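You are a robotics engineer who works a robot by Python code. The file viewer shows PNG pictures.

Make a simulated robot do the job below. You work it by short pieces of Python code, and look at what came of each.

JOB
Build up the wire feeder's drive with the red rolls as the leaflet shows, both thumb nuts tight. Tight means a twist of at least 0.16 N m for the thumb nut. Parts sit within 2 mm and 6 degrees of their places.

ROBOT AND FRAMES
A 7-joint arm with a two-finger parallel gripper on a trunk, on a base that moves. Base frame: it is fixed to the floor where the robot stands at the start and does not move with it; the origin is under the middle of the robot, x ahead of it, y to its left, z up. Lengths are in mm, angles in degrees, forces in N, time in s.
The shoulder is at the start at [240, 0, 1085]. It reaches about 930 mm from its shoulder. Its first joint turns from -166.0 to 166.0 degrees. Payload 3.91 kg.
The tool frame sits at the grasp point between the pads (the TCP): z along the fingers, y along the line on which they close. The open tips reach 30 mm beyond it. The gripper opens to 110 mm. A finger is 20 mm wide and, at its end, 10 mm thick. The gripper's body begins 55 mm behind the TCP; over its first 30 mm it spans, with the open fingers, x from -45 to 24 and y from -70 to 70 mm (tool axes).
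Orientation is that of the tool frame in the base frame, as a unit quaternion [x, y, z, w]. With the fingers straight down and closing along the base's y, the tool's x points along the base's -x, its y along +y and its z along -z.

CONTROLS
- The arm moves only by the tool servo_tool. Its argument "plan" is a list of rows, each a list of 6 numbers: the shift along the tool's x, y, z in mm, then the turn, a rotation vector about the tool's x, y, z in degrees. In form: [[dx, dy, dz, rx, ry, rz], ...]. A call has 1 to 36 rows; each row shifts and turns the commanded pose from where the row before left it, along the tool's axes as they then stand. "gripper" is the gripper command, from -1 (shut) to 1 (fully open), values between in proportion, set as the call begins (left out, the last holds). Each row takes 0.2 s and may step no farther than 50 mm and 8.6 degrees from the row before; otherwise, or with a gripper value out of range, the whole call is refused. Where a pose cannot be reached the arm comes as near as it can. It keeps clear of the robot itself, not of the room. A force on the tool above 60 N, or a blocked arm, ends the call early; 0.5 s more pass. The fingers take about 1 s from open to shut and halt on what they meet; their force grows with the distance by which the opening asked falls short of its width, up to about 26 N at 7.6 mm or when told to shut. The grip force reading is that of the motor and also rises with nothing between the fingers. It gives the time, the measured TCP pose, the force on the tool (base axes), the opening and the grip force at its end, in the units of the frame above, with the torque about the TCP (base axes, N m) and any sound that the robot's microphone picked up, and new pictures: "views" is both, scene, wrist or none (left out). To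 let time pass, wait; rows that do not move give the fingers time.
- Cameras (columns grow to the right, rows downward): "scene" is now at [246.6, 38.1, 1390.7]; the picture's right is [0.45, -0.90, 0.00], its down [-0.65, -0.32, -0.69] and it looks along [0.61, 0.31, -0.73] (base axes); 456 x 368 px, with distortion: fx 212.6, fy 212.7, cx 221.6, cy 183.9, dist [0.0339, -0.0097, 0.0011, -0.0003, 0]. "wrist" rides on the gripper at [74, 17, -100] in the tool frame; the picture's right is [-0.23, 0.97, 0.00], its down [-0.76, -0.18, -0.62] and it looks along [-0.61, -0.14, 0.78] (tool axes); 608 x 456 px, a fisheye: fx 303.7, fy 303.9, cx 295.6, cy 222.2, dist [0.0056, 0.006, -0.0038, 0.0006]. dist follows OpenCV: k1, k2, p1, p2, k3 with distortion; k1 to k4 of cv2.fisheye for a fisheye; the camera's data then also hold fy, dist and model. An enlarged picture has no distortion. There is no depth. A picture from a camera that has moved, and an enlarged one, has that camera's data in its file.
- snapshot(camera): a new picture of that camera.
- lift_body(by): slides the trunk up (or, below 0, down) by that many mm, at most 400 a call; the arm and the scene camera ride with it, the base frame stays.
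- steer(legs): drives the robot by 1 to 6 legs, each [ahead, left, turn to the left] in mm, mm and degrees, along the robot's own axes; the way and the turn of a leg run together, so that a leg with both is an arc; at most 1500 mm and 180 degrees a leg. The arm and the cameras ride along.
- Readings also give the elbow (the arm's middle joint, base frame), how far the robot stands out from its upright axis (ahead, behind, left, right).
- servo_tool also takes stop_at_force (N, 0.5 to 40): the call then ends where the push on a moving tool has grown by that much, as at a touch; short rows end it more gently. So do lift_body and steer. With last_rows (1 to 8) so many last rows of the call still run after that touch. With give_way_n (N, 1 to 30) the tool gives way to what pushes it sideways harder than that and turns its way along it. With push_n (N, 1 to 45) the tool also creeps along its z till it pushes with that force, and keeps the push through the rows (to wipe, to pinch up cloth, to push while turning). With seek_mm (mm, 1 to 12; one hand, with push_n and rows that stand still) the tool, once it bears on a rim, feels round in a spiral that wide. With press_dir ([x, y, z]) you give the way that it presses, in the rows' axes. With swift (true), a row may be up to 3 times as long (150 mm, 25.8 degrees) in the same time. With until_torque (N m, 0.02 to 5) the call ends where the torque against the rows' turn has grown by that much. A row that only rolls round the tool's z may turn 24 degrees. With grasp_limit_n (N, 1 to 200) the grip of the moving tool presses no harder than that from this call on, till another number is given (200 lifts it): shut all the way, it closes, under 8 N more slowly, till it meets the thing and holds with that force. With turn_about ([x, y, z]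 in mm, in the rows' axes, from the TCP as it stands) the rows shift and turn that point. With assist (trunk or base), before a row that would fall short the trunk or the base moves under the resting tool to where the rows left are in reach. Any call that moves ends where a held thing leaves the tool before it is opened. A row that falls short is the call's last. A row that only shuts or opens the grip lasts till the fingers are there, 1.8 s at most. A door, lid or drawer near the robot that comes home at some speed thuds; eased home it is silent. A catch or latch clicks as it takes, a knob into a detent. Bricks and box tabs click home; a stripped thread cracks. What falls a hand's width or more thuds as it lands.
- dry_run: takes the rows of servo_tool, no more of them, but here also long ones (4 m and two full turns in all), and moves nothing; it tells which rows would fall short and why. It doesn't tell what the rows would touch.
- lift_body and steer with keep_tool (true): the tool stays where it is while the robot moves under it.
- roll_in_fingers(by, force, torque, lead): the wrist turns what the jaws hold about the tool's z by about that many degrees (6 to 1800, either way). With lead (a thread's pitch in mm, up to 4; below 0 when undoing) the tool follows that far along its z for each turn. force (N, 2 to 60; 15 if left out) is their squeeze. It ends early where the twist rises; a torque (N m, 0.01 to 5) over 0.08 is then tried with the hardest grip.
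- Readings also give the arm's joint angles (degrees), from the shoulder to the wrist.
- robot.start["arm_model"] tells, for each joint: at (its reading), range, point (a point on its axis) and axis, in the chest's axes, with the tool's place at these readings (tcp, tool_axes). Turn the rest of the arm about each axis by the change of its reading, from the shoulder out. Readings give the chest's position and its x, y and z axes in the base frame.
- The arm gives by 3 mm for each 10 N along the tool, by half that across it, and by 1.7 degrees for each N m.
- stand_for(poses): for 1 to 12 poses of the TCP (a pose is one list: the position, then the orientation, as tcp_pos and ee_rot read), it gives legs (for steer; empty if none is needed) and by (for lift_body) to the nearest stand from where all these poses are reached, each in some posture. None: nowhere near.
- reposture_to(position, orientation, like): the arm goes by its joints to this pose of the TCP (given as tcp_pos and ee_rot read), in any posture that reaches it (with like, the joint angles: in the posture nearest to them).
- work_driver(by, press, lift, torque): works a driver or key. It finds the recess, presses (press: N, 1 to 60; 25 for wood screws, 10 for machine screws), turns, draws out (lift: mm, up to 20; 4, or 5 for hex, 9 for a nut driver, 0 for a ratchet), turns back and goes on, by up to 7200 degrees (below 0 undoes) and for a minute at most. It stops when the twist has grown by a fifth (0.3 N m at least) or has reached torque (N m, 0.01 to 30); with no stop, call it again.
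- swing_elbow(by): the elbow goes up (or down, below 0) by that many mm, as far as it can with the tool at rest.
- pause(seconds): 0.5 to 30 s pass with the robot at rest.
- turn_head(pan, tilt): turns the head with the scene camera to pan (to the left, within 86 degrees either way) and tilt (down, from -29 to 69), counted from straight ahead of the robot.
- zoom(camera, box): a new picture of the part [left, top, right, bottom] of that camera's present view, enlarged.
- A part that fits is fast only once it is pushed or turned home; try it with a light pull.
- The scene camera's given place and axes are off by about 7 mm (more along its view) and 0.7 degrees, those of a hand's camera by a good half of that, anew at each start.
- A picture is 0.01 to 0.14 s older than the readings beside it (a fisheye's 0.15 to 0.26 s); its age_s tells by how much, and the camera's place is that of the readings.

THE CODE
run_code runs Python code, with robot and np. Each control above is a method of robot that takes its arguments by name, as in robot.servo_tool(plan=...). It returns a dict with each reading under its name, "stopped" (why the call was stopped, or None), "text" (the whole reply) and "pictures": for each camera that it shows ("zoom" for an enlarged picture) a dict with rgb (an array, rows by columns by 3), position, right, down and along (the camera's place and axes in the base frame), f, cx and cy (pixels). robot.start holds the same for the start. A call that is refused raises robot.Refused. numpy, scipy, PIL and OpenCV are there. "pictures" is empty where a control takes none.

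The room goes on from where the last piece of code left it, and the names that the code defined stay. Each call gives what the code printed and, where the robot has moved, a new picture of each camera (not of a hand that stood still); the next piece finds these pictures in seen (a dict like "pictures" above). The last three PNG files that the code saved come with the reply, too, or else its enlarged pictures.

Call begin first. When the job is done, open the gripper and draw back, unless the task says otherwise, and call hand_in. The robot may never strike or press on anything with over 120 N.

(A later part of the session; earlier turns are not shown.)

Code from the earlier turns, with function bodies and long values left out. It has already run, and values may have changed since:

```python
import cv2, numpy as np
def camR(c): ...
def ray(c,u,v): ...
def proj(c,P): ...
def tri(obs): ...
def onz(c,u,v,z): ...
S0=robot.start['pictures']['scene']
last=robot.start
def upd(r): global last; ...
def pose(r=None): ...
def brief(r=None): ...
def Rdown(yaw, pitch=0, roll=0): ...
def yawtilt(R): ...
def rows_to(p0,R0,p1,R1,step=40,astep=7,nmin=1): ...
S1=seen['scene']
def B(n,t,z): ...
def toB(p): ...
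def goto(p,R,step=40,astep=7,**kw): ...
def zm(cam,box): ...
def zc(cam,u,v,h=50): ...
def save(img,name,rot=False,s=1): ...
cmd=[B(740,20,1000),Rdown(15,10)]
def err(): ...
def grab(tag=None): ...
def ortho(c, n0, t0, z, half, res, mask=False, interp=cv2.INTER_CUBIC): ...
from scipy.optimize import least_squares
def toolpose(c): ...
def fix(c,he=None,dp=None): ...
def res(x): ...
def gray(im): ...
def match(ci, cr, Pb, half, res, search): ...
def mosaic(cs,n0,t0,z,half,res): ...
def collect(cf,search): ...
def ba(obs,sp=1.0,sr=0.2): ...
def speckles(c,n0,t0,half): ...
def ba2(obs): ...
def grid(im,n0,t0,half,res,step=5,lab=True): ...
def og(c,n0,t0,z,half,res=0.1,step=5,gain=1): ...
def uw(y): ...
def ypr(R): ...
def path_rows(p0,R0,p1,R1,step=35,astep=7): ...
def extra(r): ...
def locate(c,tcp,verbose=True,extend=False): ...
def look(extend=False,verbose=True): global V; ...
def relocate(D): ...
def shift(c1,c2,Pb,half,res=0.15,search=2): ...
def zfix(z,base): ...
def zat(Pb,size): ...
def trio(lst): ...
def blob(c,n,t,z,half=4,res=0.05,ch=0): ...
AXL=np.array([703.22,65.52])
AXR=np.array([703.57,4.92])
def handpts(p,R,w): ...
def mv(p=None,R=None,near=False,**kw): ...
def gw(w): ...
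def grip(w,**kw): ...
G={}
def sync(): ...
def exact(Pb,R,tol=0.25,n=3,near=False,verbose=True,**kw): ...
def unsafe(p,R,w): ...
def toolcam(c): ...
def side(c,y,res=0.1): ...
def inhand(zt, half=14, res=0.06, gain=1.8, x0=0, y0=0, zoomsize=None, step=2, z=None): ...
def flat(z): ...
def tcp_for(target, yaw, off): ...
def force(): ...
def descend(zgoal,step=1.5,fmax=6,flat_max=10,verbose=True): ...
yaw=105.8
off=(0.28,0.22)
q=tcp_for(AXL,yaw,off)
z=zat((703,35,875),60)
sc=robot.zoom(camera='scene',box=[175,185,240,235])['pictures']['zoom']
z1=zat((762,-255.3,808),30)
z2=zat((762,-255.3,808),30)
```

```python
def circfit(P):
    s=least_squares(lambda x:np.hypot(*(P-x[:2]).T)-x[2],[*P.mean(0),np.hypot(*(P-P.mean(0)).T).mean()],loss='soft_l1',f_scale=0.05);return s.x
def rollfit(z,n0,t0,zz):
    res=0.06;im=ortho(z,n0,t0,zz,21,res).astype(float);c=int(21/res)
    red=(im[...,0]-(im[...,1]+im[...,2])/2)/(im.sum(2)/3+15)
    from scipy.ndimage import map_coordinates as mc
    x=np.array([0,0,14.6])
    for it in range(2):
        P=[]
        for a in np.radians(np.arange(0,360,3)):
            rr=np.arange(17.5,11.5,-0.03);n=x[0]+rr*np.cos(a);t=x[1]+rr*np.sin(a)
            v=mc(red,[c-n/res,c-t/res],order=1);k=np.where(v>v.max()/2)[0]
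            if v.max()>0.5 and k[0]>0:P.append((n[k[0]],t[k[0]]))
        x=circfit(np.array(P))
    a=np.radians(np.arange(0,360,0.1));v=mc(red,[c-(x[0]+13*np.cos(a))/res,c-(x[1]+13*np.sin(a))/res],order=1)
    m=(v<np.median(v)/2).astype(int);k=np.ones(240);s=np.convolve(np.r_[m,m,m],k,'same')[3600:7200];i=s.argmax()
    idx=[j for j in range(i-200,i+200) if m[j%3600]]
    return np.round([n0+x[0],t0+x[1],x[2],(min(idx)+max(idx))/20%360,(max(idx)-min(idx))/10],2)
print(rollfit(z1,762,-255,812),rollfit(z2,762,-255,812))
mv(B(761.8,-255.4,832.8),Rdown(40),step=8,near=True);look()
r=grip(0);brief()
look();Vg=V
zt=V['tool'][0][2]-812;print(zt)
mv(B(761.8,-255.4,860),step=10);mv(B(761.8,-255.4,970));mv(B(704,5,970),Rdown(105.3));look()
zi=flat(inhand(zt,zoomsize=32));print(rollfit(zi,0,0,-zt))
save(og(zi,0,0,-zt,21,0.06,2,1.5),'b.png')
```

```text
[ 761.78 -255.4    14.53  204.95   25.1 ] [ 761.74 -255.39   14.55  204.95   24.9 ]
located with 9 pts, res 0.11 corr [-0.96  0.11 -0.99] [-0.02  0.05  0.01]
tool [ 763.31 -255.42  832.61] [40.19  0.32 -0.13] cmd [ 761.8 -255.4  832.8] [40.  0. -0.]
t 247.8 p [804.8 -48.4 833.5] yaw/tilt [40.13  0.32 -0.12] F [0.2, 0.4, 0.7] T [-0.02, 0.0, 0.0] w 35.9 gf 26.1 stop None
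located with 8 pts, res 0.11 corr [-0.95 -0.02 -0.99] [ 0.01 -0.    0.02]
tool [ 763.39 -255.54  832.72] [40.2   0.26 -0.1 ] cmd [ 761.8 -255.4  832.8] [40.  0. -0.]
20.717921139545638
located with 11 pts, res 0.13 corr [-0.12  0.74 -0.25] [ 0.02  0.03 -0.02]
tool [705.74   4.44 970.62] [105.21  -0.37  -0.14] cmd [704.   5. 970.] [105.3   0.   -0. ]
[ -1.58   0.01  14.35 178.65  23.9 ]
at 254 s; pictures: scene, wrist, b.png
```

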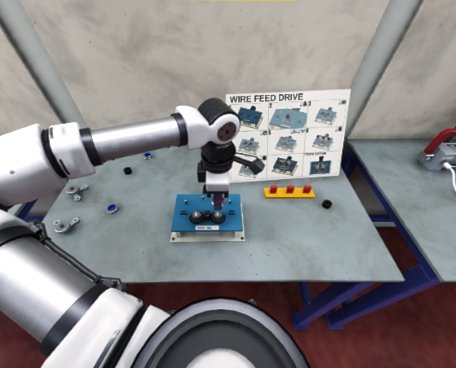

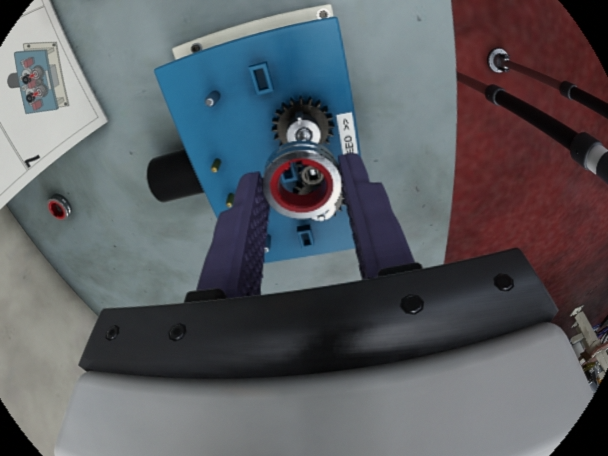

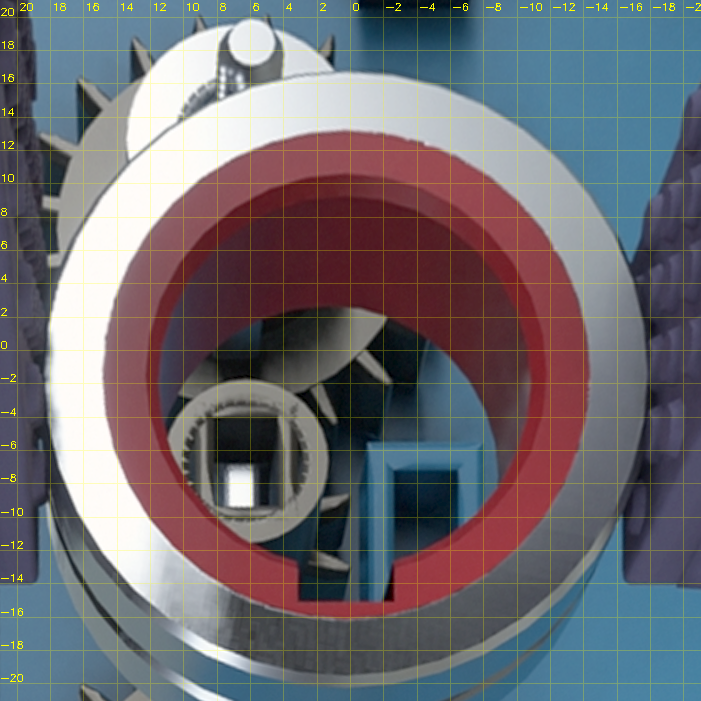

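```python
yaw=105.5;off=(-1.47,0.21)
q=tcp_for(AXR+[0.05,-0.15],yaw,off);print(q)
exact((*q,935),Rdown(yaw),near=True,step=12,n=1,tol=0.5)
ok=descend(922,3,4,verbose=False)
exact((*q,921),Rdown(yaw),near=True,n=2,tol=0.4)
descend(901,1.5,6);look()
```

```text
[703.817   6.242]
 err [ 2.29 -0.58 -0.09] [-0.18 -0.3  -0.2 ] F [ 0.1 -0.  -0.2]
 err [-0.07  0.29  0.17] [-0.17  0.16  0.3 ] F [-0.  -0.4 -0.7]
 err [-1.29  0.02  0.36] [-0.12  0.1   0.27] F [ 0.3 -0.2 -0.2]
 err [ 0.07 -0.1   0.09] [ 0.38  0.11 -0.22] F [-0.3 -0.1 -0.2]
 err [ 0.52 -0.1  -0.09] [-0.15  0.11 -0.23] F [ 0.  -0.3 -1.3]
 cmd z 919.5 tcp [704.    7.9 919.1] F [-0.1 -0.3 -0.3] T [0.   0.   0.01]
 cmd z 918.0 tcp [703.8   7.9 917.3] F [-0.3 -0.2 -0.4] T [ 0.02 -0.01 -0.01]
 cmd z 916.5 tcp [704.1   6.9 916.7] F [-0.2  0.1 -0.4] T [-0.    0.03  0.04]
 cmd z 915.0 tcp [704.5   6.6 914.3] F [-0.3 -0.3 -0.2] T [-0.01 -0.01 -0.03]
 cmd z 913.5 tcp [703.3   7.8 912.9] F [ 0.2 -0.1 -0.1] T [-0.03 -0.    0.02]
 cmd z 912.0 tcp [704.2   6.2 913.7] F [-0.1  0.1 -0.8] T [-0.   -0.01  0.01]
 cmd z 910.5 tcp [704.1   7.8 910.4] F [ 0.3 -0.1 -0.9] T [-0.01 -0.02  0.01]
 cmd z 909.0 tcp [704.1   6.5 910.1] F [ 0.2 -0.  -0.8] T [-0.    0.02  0.  ]
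 cmd z 907.5 tcp [703.1   6.8 906.8] F [ 0.2  0.2 -0.2] T [-0.02  0.01 -0.01]
 cmd z 906.0 tcp [704.5   6.6 907. ] F [-2.   0.3 -0.2] T [-0.01  0.09 -0.01]
 cmd z 904.5 tcp [704.6   6.1 905.4] F [-1.1 -0.1  0.2] T [ 0.01 -0.01  0.  ]
 cmd z 903.0 tcp [704.5   6.2 905.4] F [0.  0.3 4.5] T [ 0.01  0.04 -0.04]
 cmd z 901.5 tcp [704.5   6.2 905.4] F [-0.4  0.4  7.9] T [-0.01  0.04  0.01]
located with 8 pts, res 0.12 corr [-0.33  0.09 -0.41] [ 0.08 -0.07  0.04]
tool [704.21   6.49 904.65] [105.75   0.18  -0.05] cmd [703.82   6.24 901.5 ] [105.5   0.   -0. ]
at 273 s; pictures: scene, wrist
```

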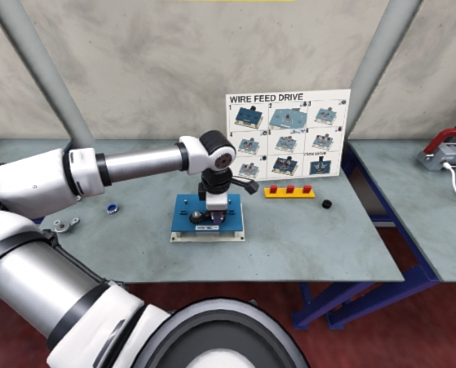

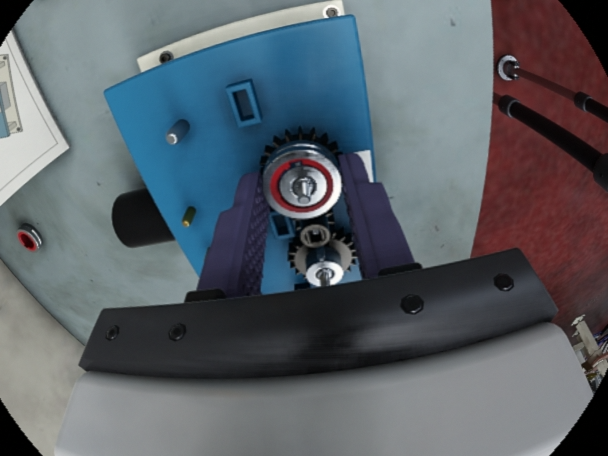

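```python
mv(B(*q,904.3),near=True)
grip(46);brief()
mv(B(*q,935),near=True,step=10);mv(B(*q,960),near=True)
print(toB(onz(V,30,237,808)))
grip(54)
mv(B(800,90,960),Rdown(15));mv(B(930,90,920));look(extend=True);print(last['joint angles'])
```

```text
t 274.9 p [678.3 188.3 904. ] yaw/tilt [105.69   0.14  -0.18] F [-0.7, -0.5, -0.2] T [-0.04, 0.04, -0.01] w 45.9 gf 0.1 stop None
[1031.421   39.979  808.   ]
located with 11 pts, res 0.09 corr [ 0.47  0.46 -0.74] [ 0.02 -0.15 -0.06]
tool [931.04  89.34 919.18] [14.86  0.01  0.26] cmd [930.  90. 920.] [15.  0. -0.]
[-50.3, 93.7, 88.7, 82.1, 86.2, 91.8, 148.0]
at 283 s; pictures: scene, wrist
```

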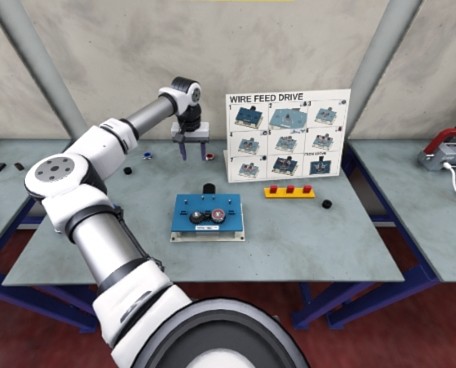

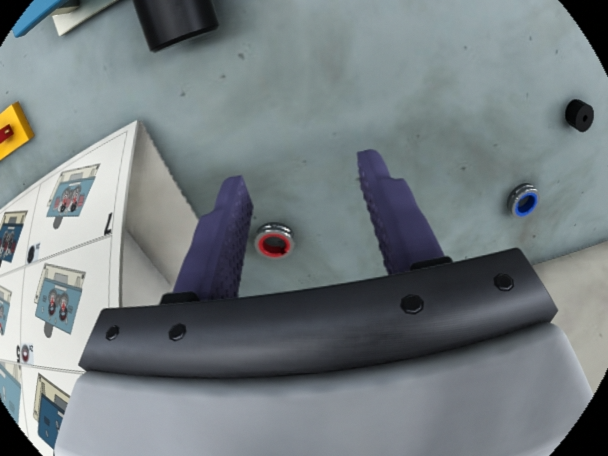

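```python
print(toB(onz(V,137,121,800)),toB(onz(V,198,212,800)),toB(onz(V,274,243,812)))
V1=V
S=seen['scene']
# top corners of the leaflet from the earlier pictures
print(toB(tri([(S1,225,94),(S0,262,88)])[0]), toB(tri([(S1,351,89),(S0,385,93)])[0]))
for uv in [(124,230),(120,300)]:
    o,d=ray(V,*uv);print(toB(o),toB(d))
mv(B(1010,90,910));look(extend=True)
z1=zat((1025,42,808),36)
save(og(z1,1025,42,812,28,0.08,5,1.3),'a.png');print(last['joint angles'])
```

```text
[895.632 -37.269 800.   ] [993.613 -20.811 800.   ] [1035.065   41.79   812.   ]
[1092.51   -13.957 1046.087] [1059.898 -420.462 1073.96 ]
[ 857.648  103.867 1017.335] [ 0.41  -0.646 -0.645]
[ 857.648  103.867 1017.335] [ 0.55  -0.682 -0.482]
located with 15 pts, res 0.14 corr [-0.02  0.48  0.15] [-0.03  0.   -0.13]
tool [1009.75   89.16  909.7 ] [14.87  0.15  0.31] cmd [1010.   90.  910.] [15.  0. -0.]
[-36.6, 92.8, 90.2, 57.0, 87.2, 91.5, 159.4]
at 285 s; pictures: scene, wrist, a.png
```

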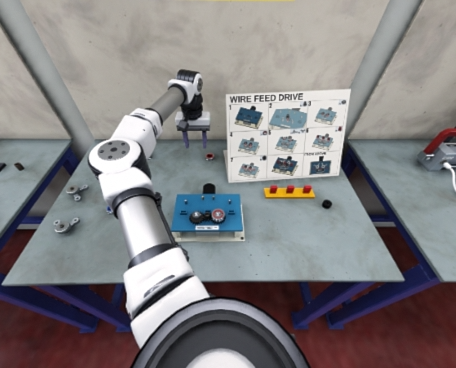

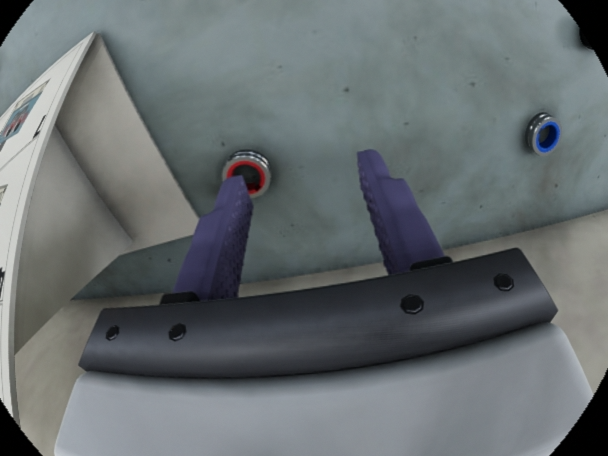

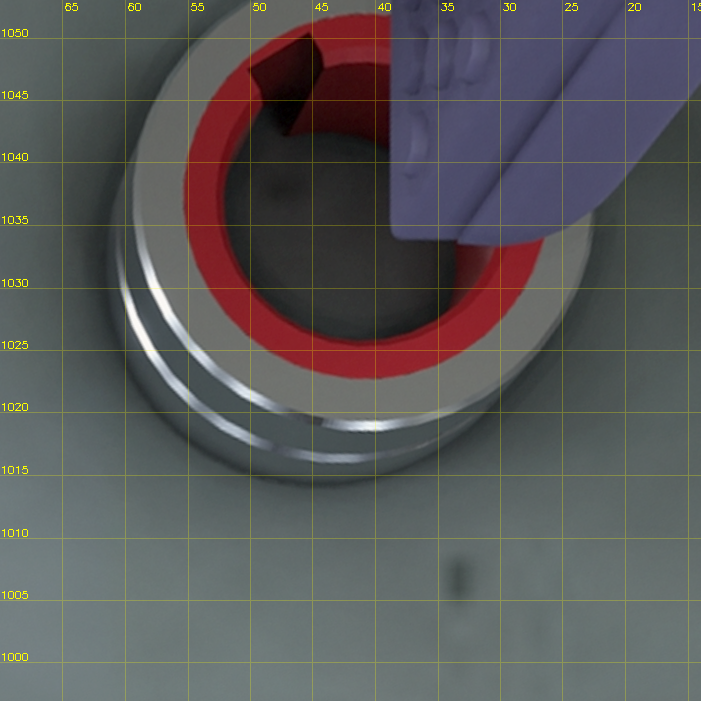

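```python
def unsafe(p,R,w):
    q=handpts(p,R,w);n,t,z=q.T
    a=((n>645)&(n<808)&(t>-85)&(t<150)&(z<888))|((n>670)&(n<750)&(t>-60)&(t<130)&(z<920))
    b=(n>790)&(n<880)&(t>0)&(t<70)&(z<870)
    c=(z<800.5)
    d=(t<-25+0.168*(n-896))&(t>-450)&(z<1100)&(n>875+0.168*(-37-t)+(z-800)*0.5)
    return 'plate' if a.any() else 'motor' if b.any() else 'bench' if c.any() else 'leaflet' if d.any() else None
Rp=Rdown(285,-12)
def tip_at(Pb,R,d=30): return B(*Pb)-R.apply([0,0,d])
mv(B(920,200,920));mv(None,Rp)
p0,R0=pose()
print(robot.dry_run(plan=path_rows(p0,R0,tip_at((1037.3,40.8,804),Rp),Rp))['text'])
mv(tip_at((1037.3,110,850),Rp));print(last['joint angles'])
mv(tip_at((1037.3,65,835),Rp),step=10);look(extend=True)
sc=robot.zoom(camera='scene',box=[165,70,275,170])['pictures']['zoom'];save(sc['rgb'],'b.png',s=2)
```

```text
every row is in reach
[-30.9, 90.4, 93.4, 35.5, 74.9, 87.7, -94.1]
located with 8 pts, res 0.16 corr [-0.32  0.13  0.88] [ 0.01 -0.12  0.02]
tool [1038.04   71.62  864.91] [284.84 -12.03   0.06] cmd [1037.3    71.24  864.34] [285. -12.  -0.]
at 299 s; pictures: scene, wrist, b.png
```

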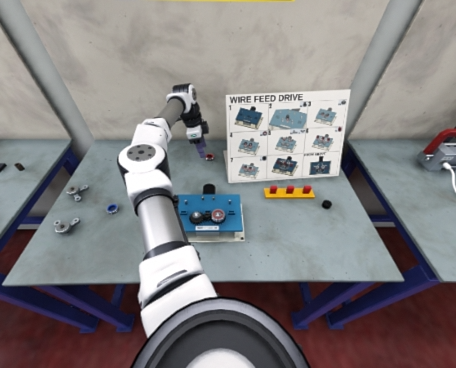

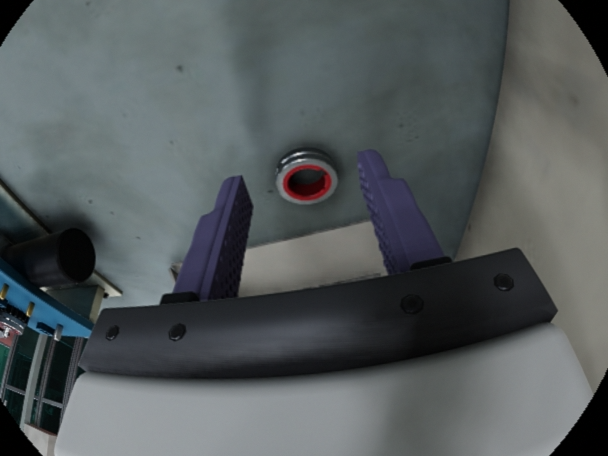

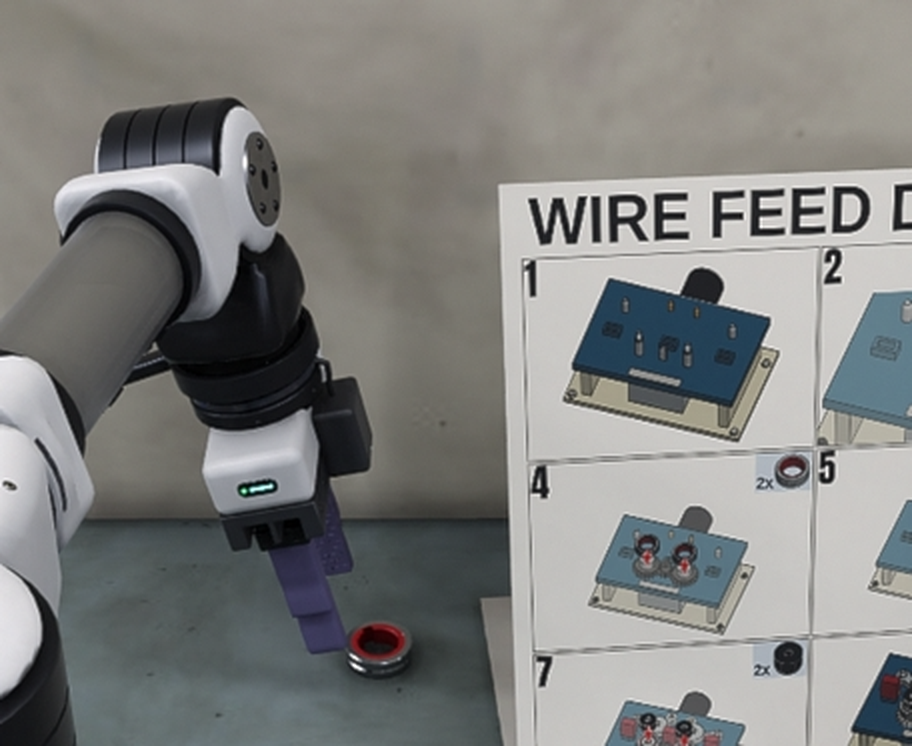

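```python
z1=zat((1037,41,808),30);f=rollfit(z1,1037,41,812);print(f)
exact(toB(tip_at((f[0],f[1]-1,822),Rp)),Rp,n=1,tol=0.5,step=10)
mv(tip_at((f[0],f[1]-1,803.8),Rp),near=True,step=6);look()
grip(0);brief();look();zg=V['tool'][0][2]
mv(cmd[0]+B(0,8,35),step=10,near=True);mv(cmd[0]+B(0,80,40))
mv(B(860,230,900));exact((860,230,zg+8),Rp,n=1,tol=0.5,step=15)
descend(zg-3,1.5,2.5)
grip(50);brief()
mv(cmd[0]+B(0,5,40),near=True,step=10)
mv(B(848,212,900),Rdown(225.8));look(extend=True)
z1=zat((860,223,808),30);f=rollfit(z1,860,223,812);print(f)
save(og(z1,860,223,812,21,0.06,2,1.3),'a.png')
```

```text
[1037.44   40.39   14.62   31.45   24.7 ]
 err [ 0.39 -0.36 -0.03] [ 0.12 -0.06  0.1 ] F [-0.3 -0.2 -0.9]
 err [ 0.54 -0.23  0.25] [ 0.09 -0.04  0.11] F [-0.3 -0.4  0.6]
located with 8 pts, res 0.17 corr [ 0.61  0.28 -0.69] [-0.08 -0.05  0.04]
tool [1036.97   45.94  833.29] [284.84 -12.08   0.16] cmd [1037.44   45.63  833.14] [285. -12.  -0.]
t 304.4 p [990.1 311.4 832.6] yaw/tilt [-74.74 -11.93   0.12] F [0.2, 0.2, 0.8] T [0.01, 0.0, 0.03] w 36.1 gf 25.8 stop None
located with 8 pts, res 0.23 corr [-0.08  0.68 -0.78] [-0.16  0.04  0.03]
tool [1036.57   45.78  832.76] [285.33 -12.16   0.25] cmd [1037.44   45.63  833.14] [285. -12.  -0.]
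 err [-0.34  0.43 -0.93] [ 0.21 -0.08 -0.28] F [-0.  -0.1 -0.2]
 err [-0.49  0.48 -0.12] [-0.17 -0.06  0.31] F [-0.2 -0.3 -1.3]
 cmd z 839.3 tcp [859.1 229.6 839.6] F [ 0.  -0.2 -0.6] T [0.02 0.   0.01]
 cmd z 837.8 tcp [859.1 229.2 837. ] F [-0.2  0.3  0. ] T [-0.03 -0.01  0.01]
 cmd z 836.3 tcp [859.7 231.1 836.2] F [ 0.   0.  -0.6] T [ 0.03 -0.01 -0.01]
 cmd z 834.8 tcp [860.5 229.6 835. ] F [-0.3 -0.  -0.5] T [-0.01 -0.02 -0.01]
 cmd z 833.3 tcp [859.1 229.5 833.8] F [0.3 0.2 0.4] T [-0.03  0.02 -0.01]
 cmd z 831.8 tcp [859.1 229.5 833.8] F [0.4 0.3 2.3] T [-0.02  0.06  0.03]
 cmd z 830.3 tcp [859.2 229.5 833.7] F [0.7 0.2 7.1] T [-0.01  0.14 -0.03]
t 318.5 p [770.3 444.  833.8] yaw/tilt [-75.18 -12.07  -0.31] F [0.2, 0.0, 0.1] T [-0.01, -0.01, 0.0] w 50.0 gf 0.0 stop None
located with 22 pts, res 0.15 corr [ 0.6   0.23 -0.62] [ 0.06 -0.01 -0.07]
tool [847.32 210.92 900.59] [225.73   0.2    0.04] cmd [848. 212. 900.] [225.8   0.   -0. ]
[859.63 224.63  14.55  30.55  25.3 ]
at 323 s; pictures: scene, wrist, a.png
```

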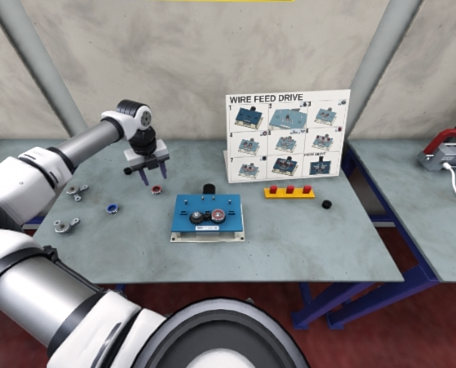

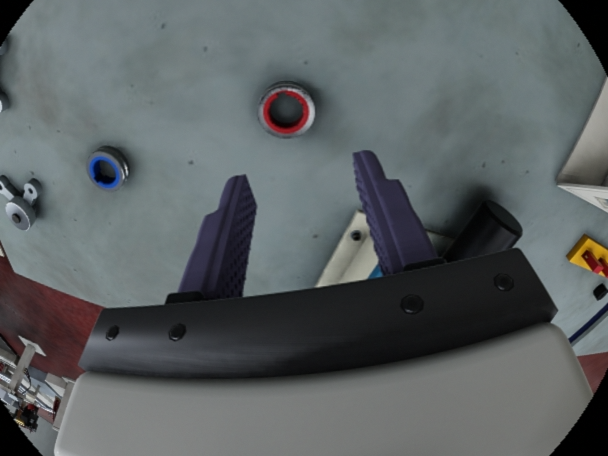

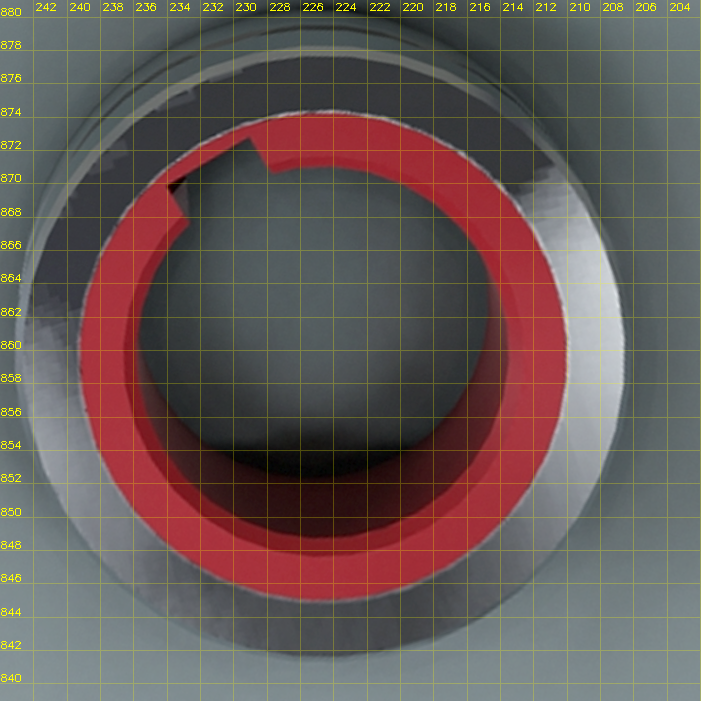

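```python
R=Rdown(f[3]+195)
exact((f[0],f[1],850),R,n=1,tol=0.5,step=15)
mv(B(f[0],f[1],832.8),step=8,near=True);look()
r=grip(0);brief()
look();Vg=V
zt=V['tool'][0][2]-812;print(zt)
mv(cmd[0]+B(0,0,30),step=10);mv(B(f[0],f[1],970));mv(B(704,65,970),Rdown(105.3));look()
zi=flat(inhand(zt,zoomsize=32));print(rollfit(zi,0,0,-zt))
save(og(zi,0,0,-zt,21,0.06,2,1.5),'b.png')
```

```text
err [-1.27  0.04  0.45] [0.03 0.09 0.32] F [0.4 0.3 0.2]
 err [-0.32 -0.01  0.52] [ 0.02  0.07 -0.19] F [-0.1 -0.3 -0.5]
located with 19 pts, res 0.30 corr [ 0.52  0.97 -0.76] [-0.06  0.11 -0.08]
tool [859.45 224.41 832.38] [225.76  -0.01   0.05] cmd [859.63 224.63 832.8 ] [225.55   0.    -0.  ]
t 328.5 p [772.3 438.  832.7] yaw/tilt [-134.1     0.11   -0.04] F [-0.3, 0.0, -0.1] T [0.0, -0.01, -0.01] w 35.9 gf 25.5 stop None
located with 20 pts, res 0.17 corr [ 0.45  0.92 -0.75] [-0.01  0.03 -0.1 ]
tool [859.39 224.34 832.39] [225.73   0.08   0.02] cmd [859.63 224.63 832.8 ] [225.55   0.    -0.  ]
20.387807643887527
located with 15 pts, res 0.08 corr [ 0.08  0.14 -0.29] [0.02 0.08 0.04]
tool [705.61  63.05 969.43] [105.67  -0.04   0.16] cmd [704.  65. 970.] [105.3   0.   -0. ]
[ -0.33  -0.13  14.27 177.4   24.8 ]
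at 336 s; pictures: scene, wrist, b.png
```

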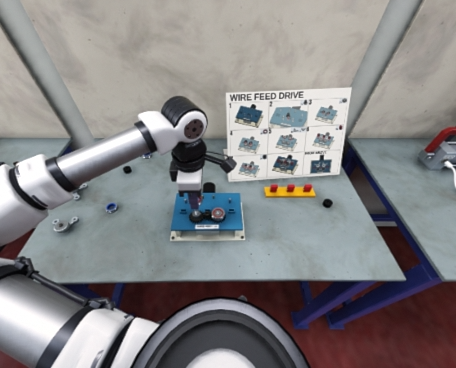

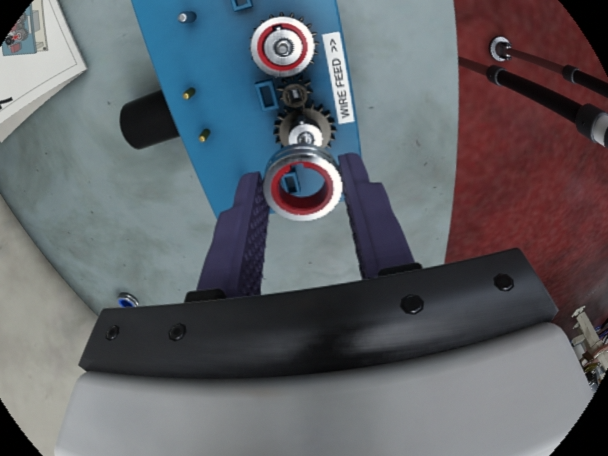

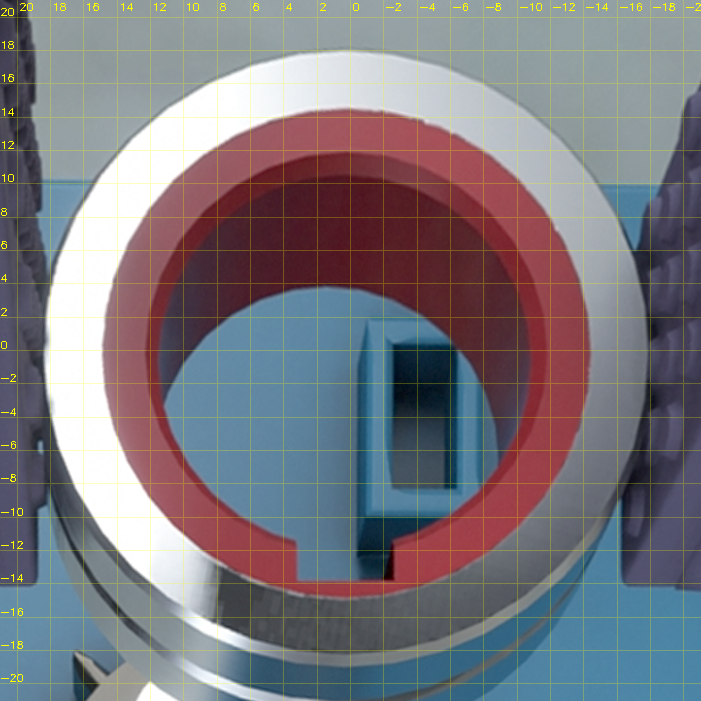

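```python
yaw=105.7;off=(-0.18,0.21)
q=tcp_for(AXL+[-0.1,0.15],yaw,off);print(q)
exact((*q,935),Rdown(yaw),near=True,step=12,n=1,tol=0.5)
ok=descend(922,3,4,verbose=False)
exact((*q,921),Rdown(yaw),near=True,n=2,tol=0.4)
descend(901,1.5,6);look()
```

```text
[703.328  65.853]
OFF by (array([ 2.318, -3.254, -1.   ]), array([0.321, 0.044, 0.013]))
 err [ 2.46 -3.08 -0.3 ] [ 0.15 -0.08  0.01] F [ 0.8 -0.  -0.1]
 err [-0.94  0.46  0.54] [ 0.11 -0.05 -0.  ] F [ 0.1  0.2 -0.9]
 err [-0.44  1.62  0.08] [ 0.15 -0.1  -0.01] F [ 0.6 -0.2  0. ]
 err [-0.2  -0.45  0.15] [-0.39 -0.1  -0.01] F [-0.6 -0.7 -1.1]
 err [-0.36 -0.2  -0.24] [0.17 0.41 0.01] F [-1.3  0.  -0.2]
 cmd z 919.5 tcp [702.2  65.7 918.7] F [-0.2 -0.4 -0.5] T [ 0.02 -0.01  0.01]
 cmd z 918.0 tcp [702.7  65.7 918.9] F [ 0.3  0.1 -0.1] T [-0.01 -0.02  0.02]
 cmd z 916.5 tcp [702.4  66.8 916. ] F [ 0.3  0.5 -0.6] T [-0.02  0.01  0.01]
 cmd z 915.0 tcp [701.9  66.1 915.3] F [-0.5  0.4 -0.7] T [0.01 0.02 0.  ]
 cmd z 913.5 tcp [702.3  66.2 913.2] F [-0.2 -0.2 -0.2] T [-0.01 -0.01 -0.03]
 cmd z 912.0 tcp [702.1  66.8 912.4] F [-0.4  0.1 -0.9] T [ 0.02 -0.01  0.04]
 cmd z 910.5 tcp [702.5  66.4 910.5] F [ 0.4 -0.5 -0.8] T [ 0.02 -0.01  0.01]
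 cmd z 909.0 tcp [702.   65.5 907.7] F [ 0.9 -0.2 -0.3] T [-0.04 -0.02 -0.03]
 cmd z 907.5 tcp [701.8  66.9 905.8] F [ 0.3  0.  -0.8] T [0.02 0.   0.02]
 cmd z 906.0 tcp [702.2  67.  904.7] F [ 0.7  0.2 -0.5] T [-0.01  0.04  0.01]
 cmd z 904.5 tcp [702.1  66.1 904.7] F [0.2 0.1 2.1] T [ 0.02  0.01 -0.03]
 cmd z 903.0 tcp [702.1  66.1 904.7] F [0.4 0.1 5.1] T [0.01 0.06 0.02]
 cmd z 901.5 tcp [702.1  66.  904.6] F [0.6 0.2 9.8] T [ 0.03  0.14 -0.03]
located with 12 pts, res 0.12 corr [ 0.03  0.09 -0.22] [-0.01  0.12 -0.01]
tool [702.73  66.26 904.46] [105.72   0.44   0.12] cmd [703.33  65.85 901.5 ] [105.7   0.   -0. ]
at 355 s; pictures: scene, wrist
```

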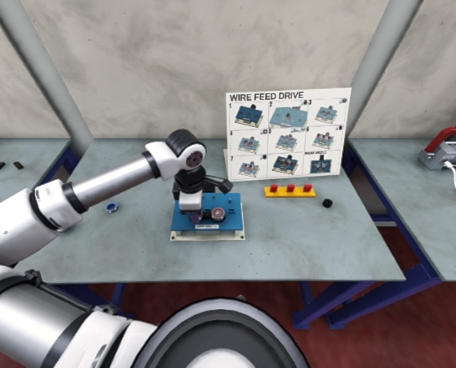

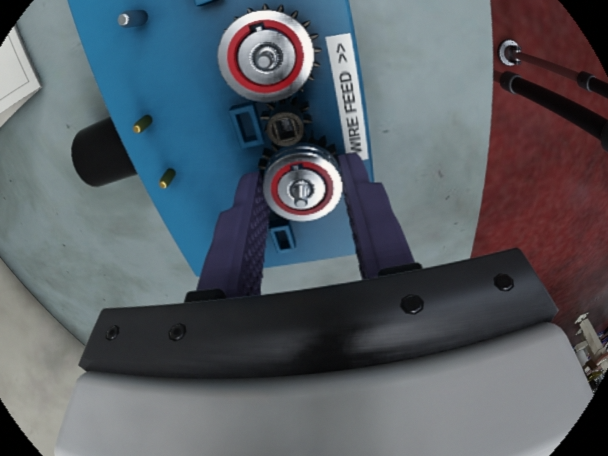

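```python
mv(B(*q,904.0),near=True)
grip(46);brief()
mv(B(*q,935),near=True,step=10);mv(B(*q,960),near=True)
grip(70)
mv(B(790,300,950),Rdown(105));look(extend=True)
mv(B(790,420,930),Rdown(105));look(extend=True)
mv(B(790,520,920),Rdown(105));look(extend=True);print(last['joint angles'],last['elbow'])
```

```text
t 357.0 p [661.  246.4 902.7] yaw/tilt [105.69   0.43   0.19] F [-0.2, -0.2, -0.2] T [0.0, 0.04, 0.02] w 46.2 gf 0.1 stop None
located with 31 pts, res 0.15 corr [-0.02 -0.16 -0.82] [ 0.14  0.01 -0.01]
tool [789.43 302.93 949.9 ] [105.12   0.03   0.16] cmd [790. 300. 950.] [105.   0.  -0.]
OFF by (array([-3.254,  3.609,  0.   ]), array([ 0.188,  0.433, -0.114]))
located with 19 pts, res 0.16 corr [0.22 1.29 0.11] [ 0.04 -0.03 -0.05]
tool [787.14 423.6  930.09] [105.09   0.18   0.19] cmd [790. 420. 930.] [105.   0.  -0.]
located with 18 pts, res 0.15 corr [ 0.04  1.74 -0.04] [-0.   -0.04 -0.05]
tool [788.17 521.93 919.59] [105.14   0.21   0.17] cmd [790. 520. 920.] [105.   0.  -0.]
[-75.4, 91.5, 85.9, 50.3, 91.3, 94.1, 114.7] [373.2, 451.9, 1097.8]
at 366 s; pictures: scene, wrist
```

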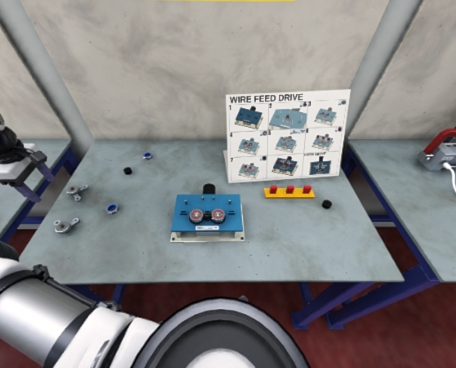

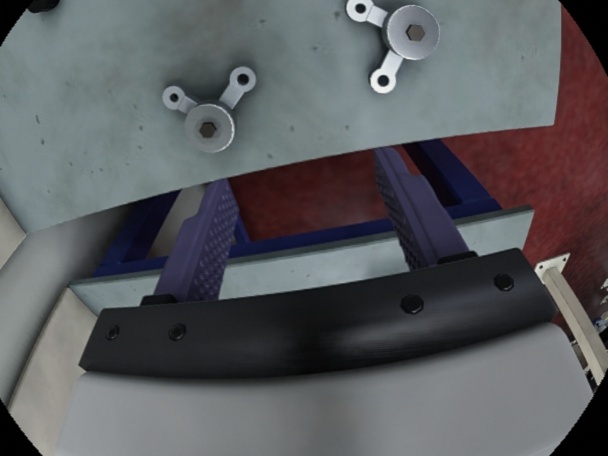

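```python
a1=toB(onz(V,208,128,822));a2=toB(onz(V,414,33,822));print(a1,a2)
G['A1a']=zat((a1[0],a1[1]-12,812),55)
mv(B(a2[0]+5,a2[1]+20,900));look(extend=True)
G['A2a']=zat((a2[0]+12,a2[1],812),55)
mv(B(a2[0]+20,a2[1],900),Rdown(60));look(extend=True)
G['A2b']=zat((a2[0]+12,a2[1],812),55)
mv(B(a1[0],a1[1]-15,900),Rdown(60));look(extend=True)
G['A1b']=zat((a1[0],a1[1]-12,812),55);print(last['joint angles'])
save(np.vstack([np.hstack([og(G[k],a1[0],a1[1]-12,z,45,0.15,10,1.2) for z in (809,822)]) for k in('A1a','A1b')]),'a.png')
save(np.vstack([np.hstack([og(G[k],a2[0]+12,a2[1],z,45,0.15,10,1.2) for z in (809,822)]) for k in('A2a','A2b')]),'b.png')
```

```text
[849.911 504.667 822.   ] [703.298 467.735 822.   ]
located with 23 pts, res 0.10 corr [0.14 1.5  0.14] [ 0.04 -0.01  0.01]
tool [707.7  489.72 898.96] [105.15   0.13   0.1 ] cmd [708.3  487.73 900.  ] [105.   0.  -0.]
located with 20 pts, res 0.11 corr [-0.03  1.09  0.24] [ 0.01  0.02 -0.16]
tool [722.89 467.46 898.45] [60.02  0.08  0.15] cmd [723.3  467.73 900.  ] [60.  0. -0.]
located with 23 pts, res 0.21 corr [-0.66  0.81  0.25] [-0.02 -0.   -0.04]
tool [847.03 489.92 899.83] [60.06  0.03  0.15] cmd [849.91 489.67 900.  ] [60.  0. -0.]
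[-65.6, 91.3, 87.7, 41.5, 90.6, 92.5, 158.8]
at 372 s; pictures: scene, wrist, a.png, b.png
```

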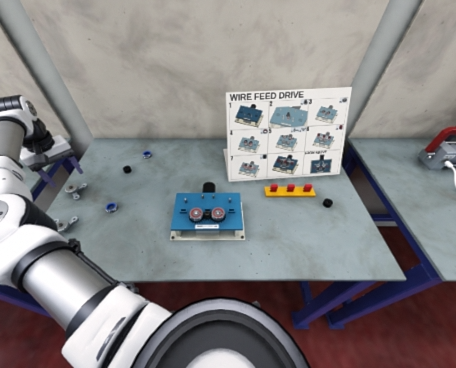

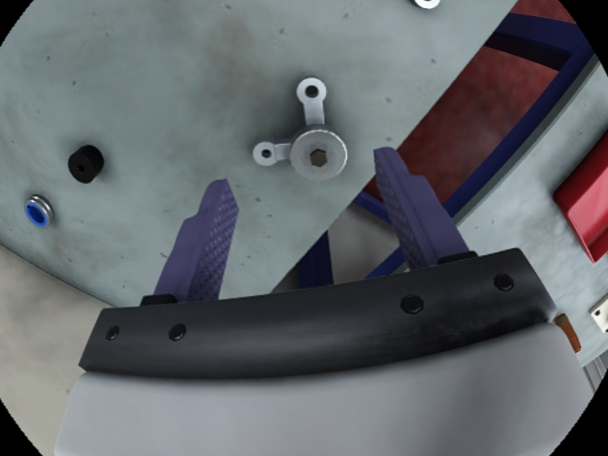

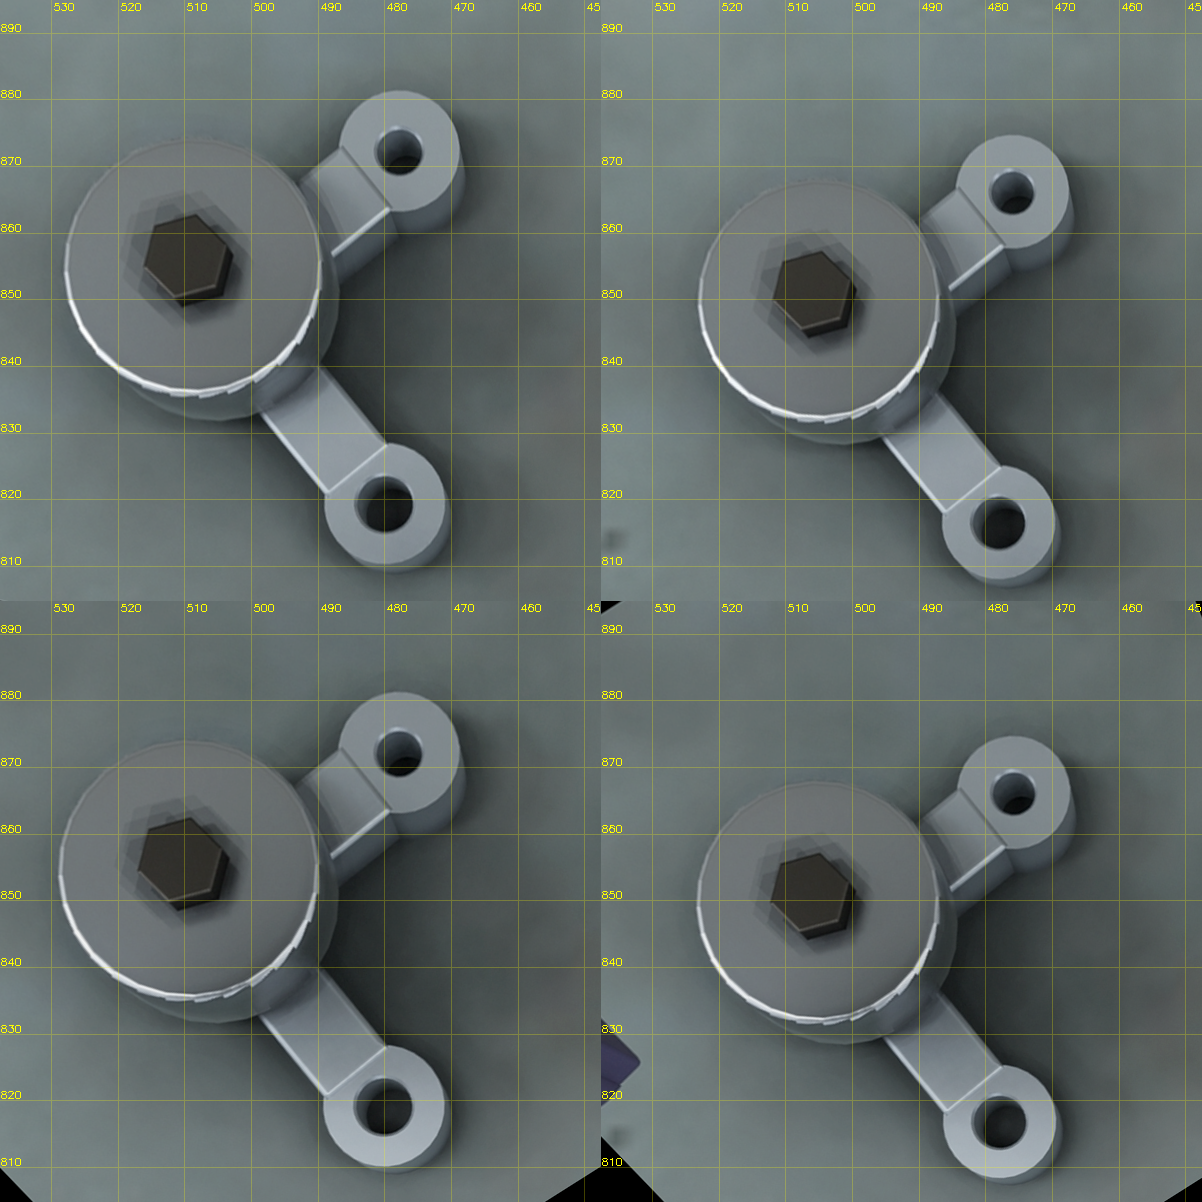

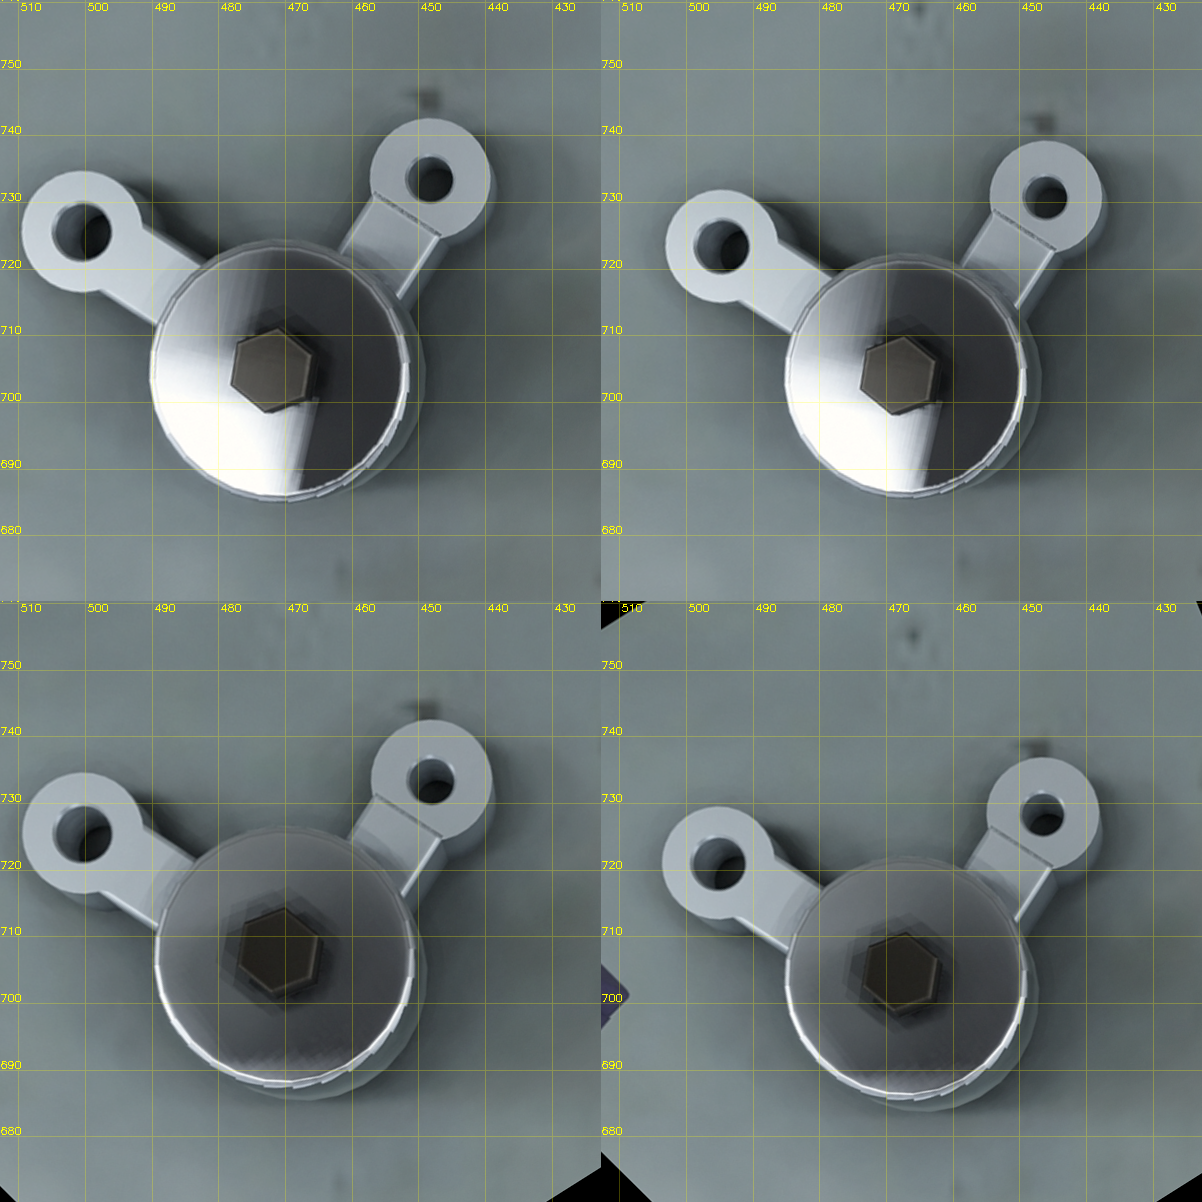

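```python
grip(54)
mv(B(703.6,467.5,900),Rdown(185.7))
exact((703.6,467.5,860),Rdown(185.7),n=2,tol=0.5,step=12)
z=zat((715,470,812),55)
a=np.hstack([og(z,703.6,467.5,822,20,0.08,2,1.2),og(z,725.5,500,810,(20,12),0.08,2,1.2),og(z,733,448,810,(20,12),0.08,2,1.2)]);save(a,'a.png')
print(trio([(G['A2a'],725.5,500.4,809),(G['A2b'],725.4,500.3,809)]))
```

```text
err [-0.61  1.42 -3.  ] [-0.27  0.13  0.06] F [ 0.5 -0.2  0.2]
 err [-0.56 -0.42  0.87] [0.22 0.02 0.09] F [0.2 0.7 0.7]
 err [-0.52  0.25  0.89] [ 0.03 -0.01 -0.23] F [0.5 0.6 0.6]
(array([725.542, 500.497, 808.649]), array([0.06, 0.06]))
at 382 s; pictures: scene, wrist, a.png
```

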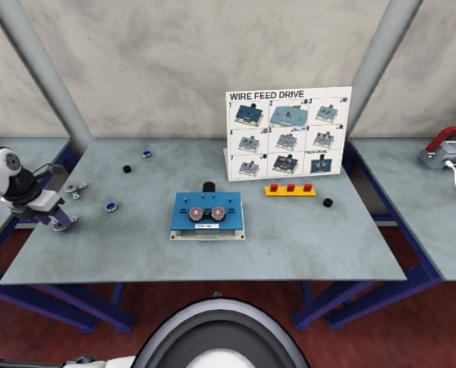

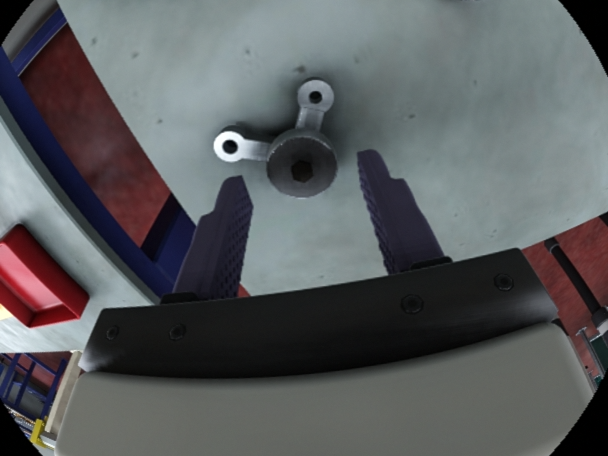

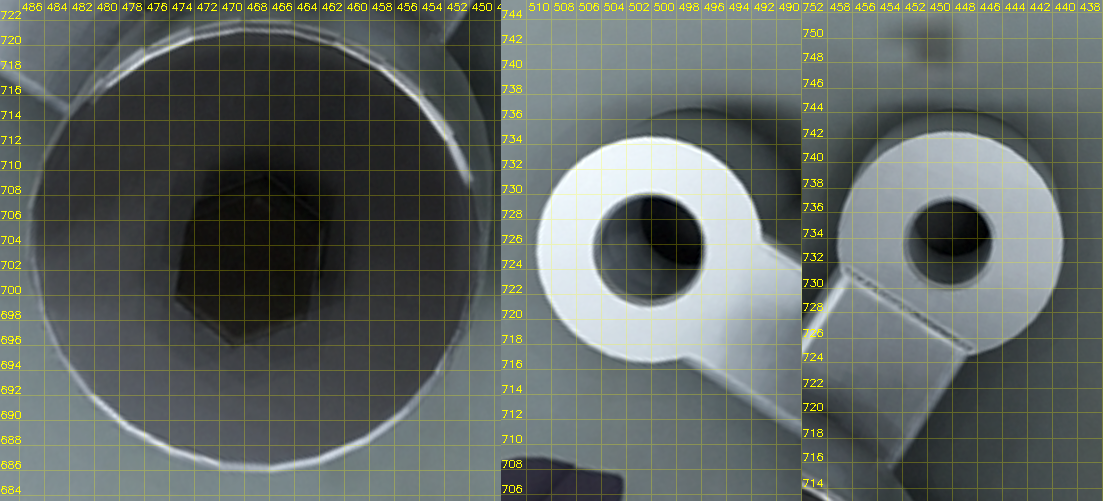

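```python
mv(B(703.6,467.5,841.8),step=8,near=True);look()
r=grip(0);brief()
look();Vg=V
hb=V['tool'][0][2]-800;print(hb)
mv(cmd[0]+B(0,0,30),step=10);mv(B(703.6,467.5,970));mv(B(740,65,970),Rdown(195.33));look()
zt=hb-9.3
zi=flat(inhand(zt,zoomsize=55,x0=15,y0=-10))
save(og(zi,-15,-10,-zt,(36,40),0.08,2,1.2),'b.png')
```

```text
located with 7 pts, res 0.14 corr [ 0.35  1.26 -0.34] [0.03 0.03 0.05]
tool [702.98 467.83 841.36] [185.96   0.13  -0.01] cmd [703.6 467.5 841.8] [185.7   0.   -0. ]
t 384.7 p [557.4 632.8 841.2] yaw/tilt [-174.04    0.34   -0.13] F [-0.3, 0.3, 0.6] T [-0.03, 0.02, 0.03] w 36.0 gf 25.5 stop None
located with 7 pts, res 0.08 corr [0.24 1.19 0.07] [ 0.09  0.18 -0.02]
tool [702.89 467.83 841.81] [185.89   0.04  -0.02] cmd [703.6 467.5 841.8] [185.7   0.   -0. ]
41.80935370970053
located with 18 pts, res 0.10 corr [-0.24  0.54 -0.05] [ 0.04  0.07 -0.02]
tool [740.39  63.52 972.87] [195.49  -0.1   -0.26] cmd [740.  65. 970.] [195.33   0.    -0.  ]
at 391 s; pictures: scene, wrist, b.png
```

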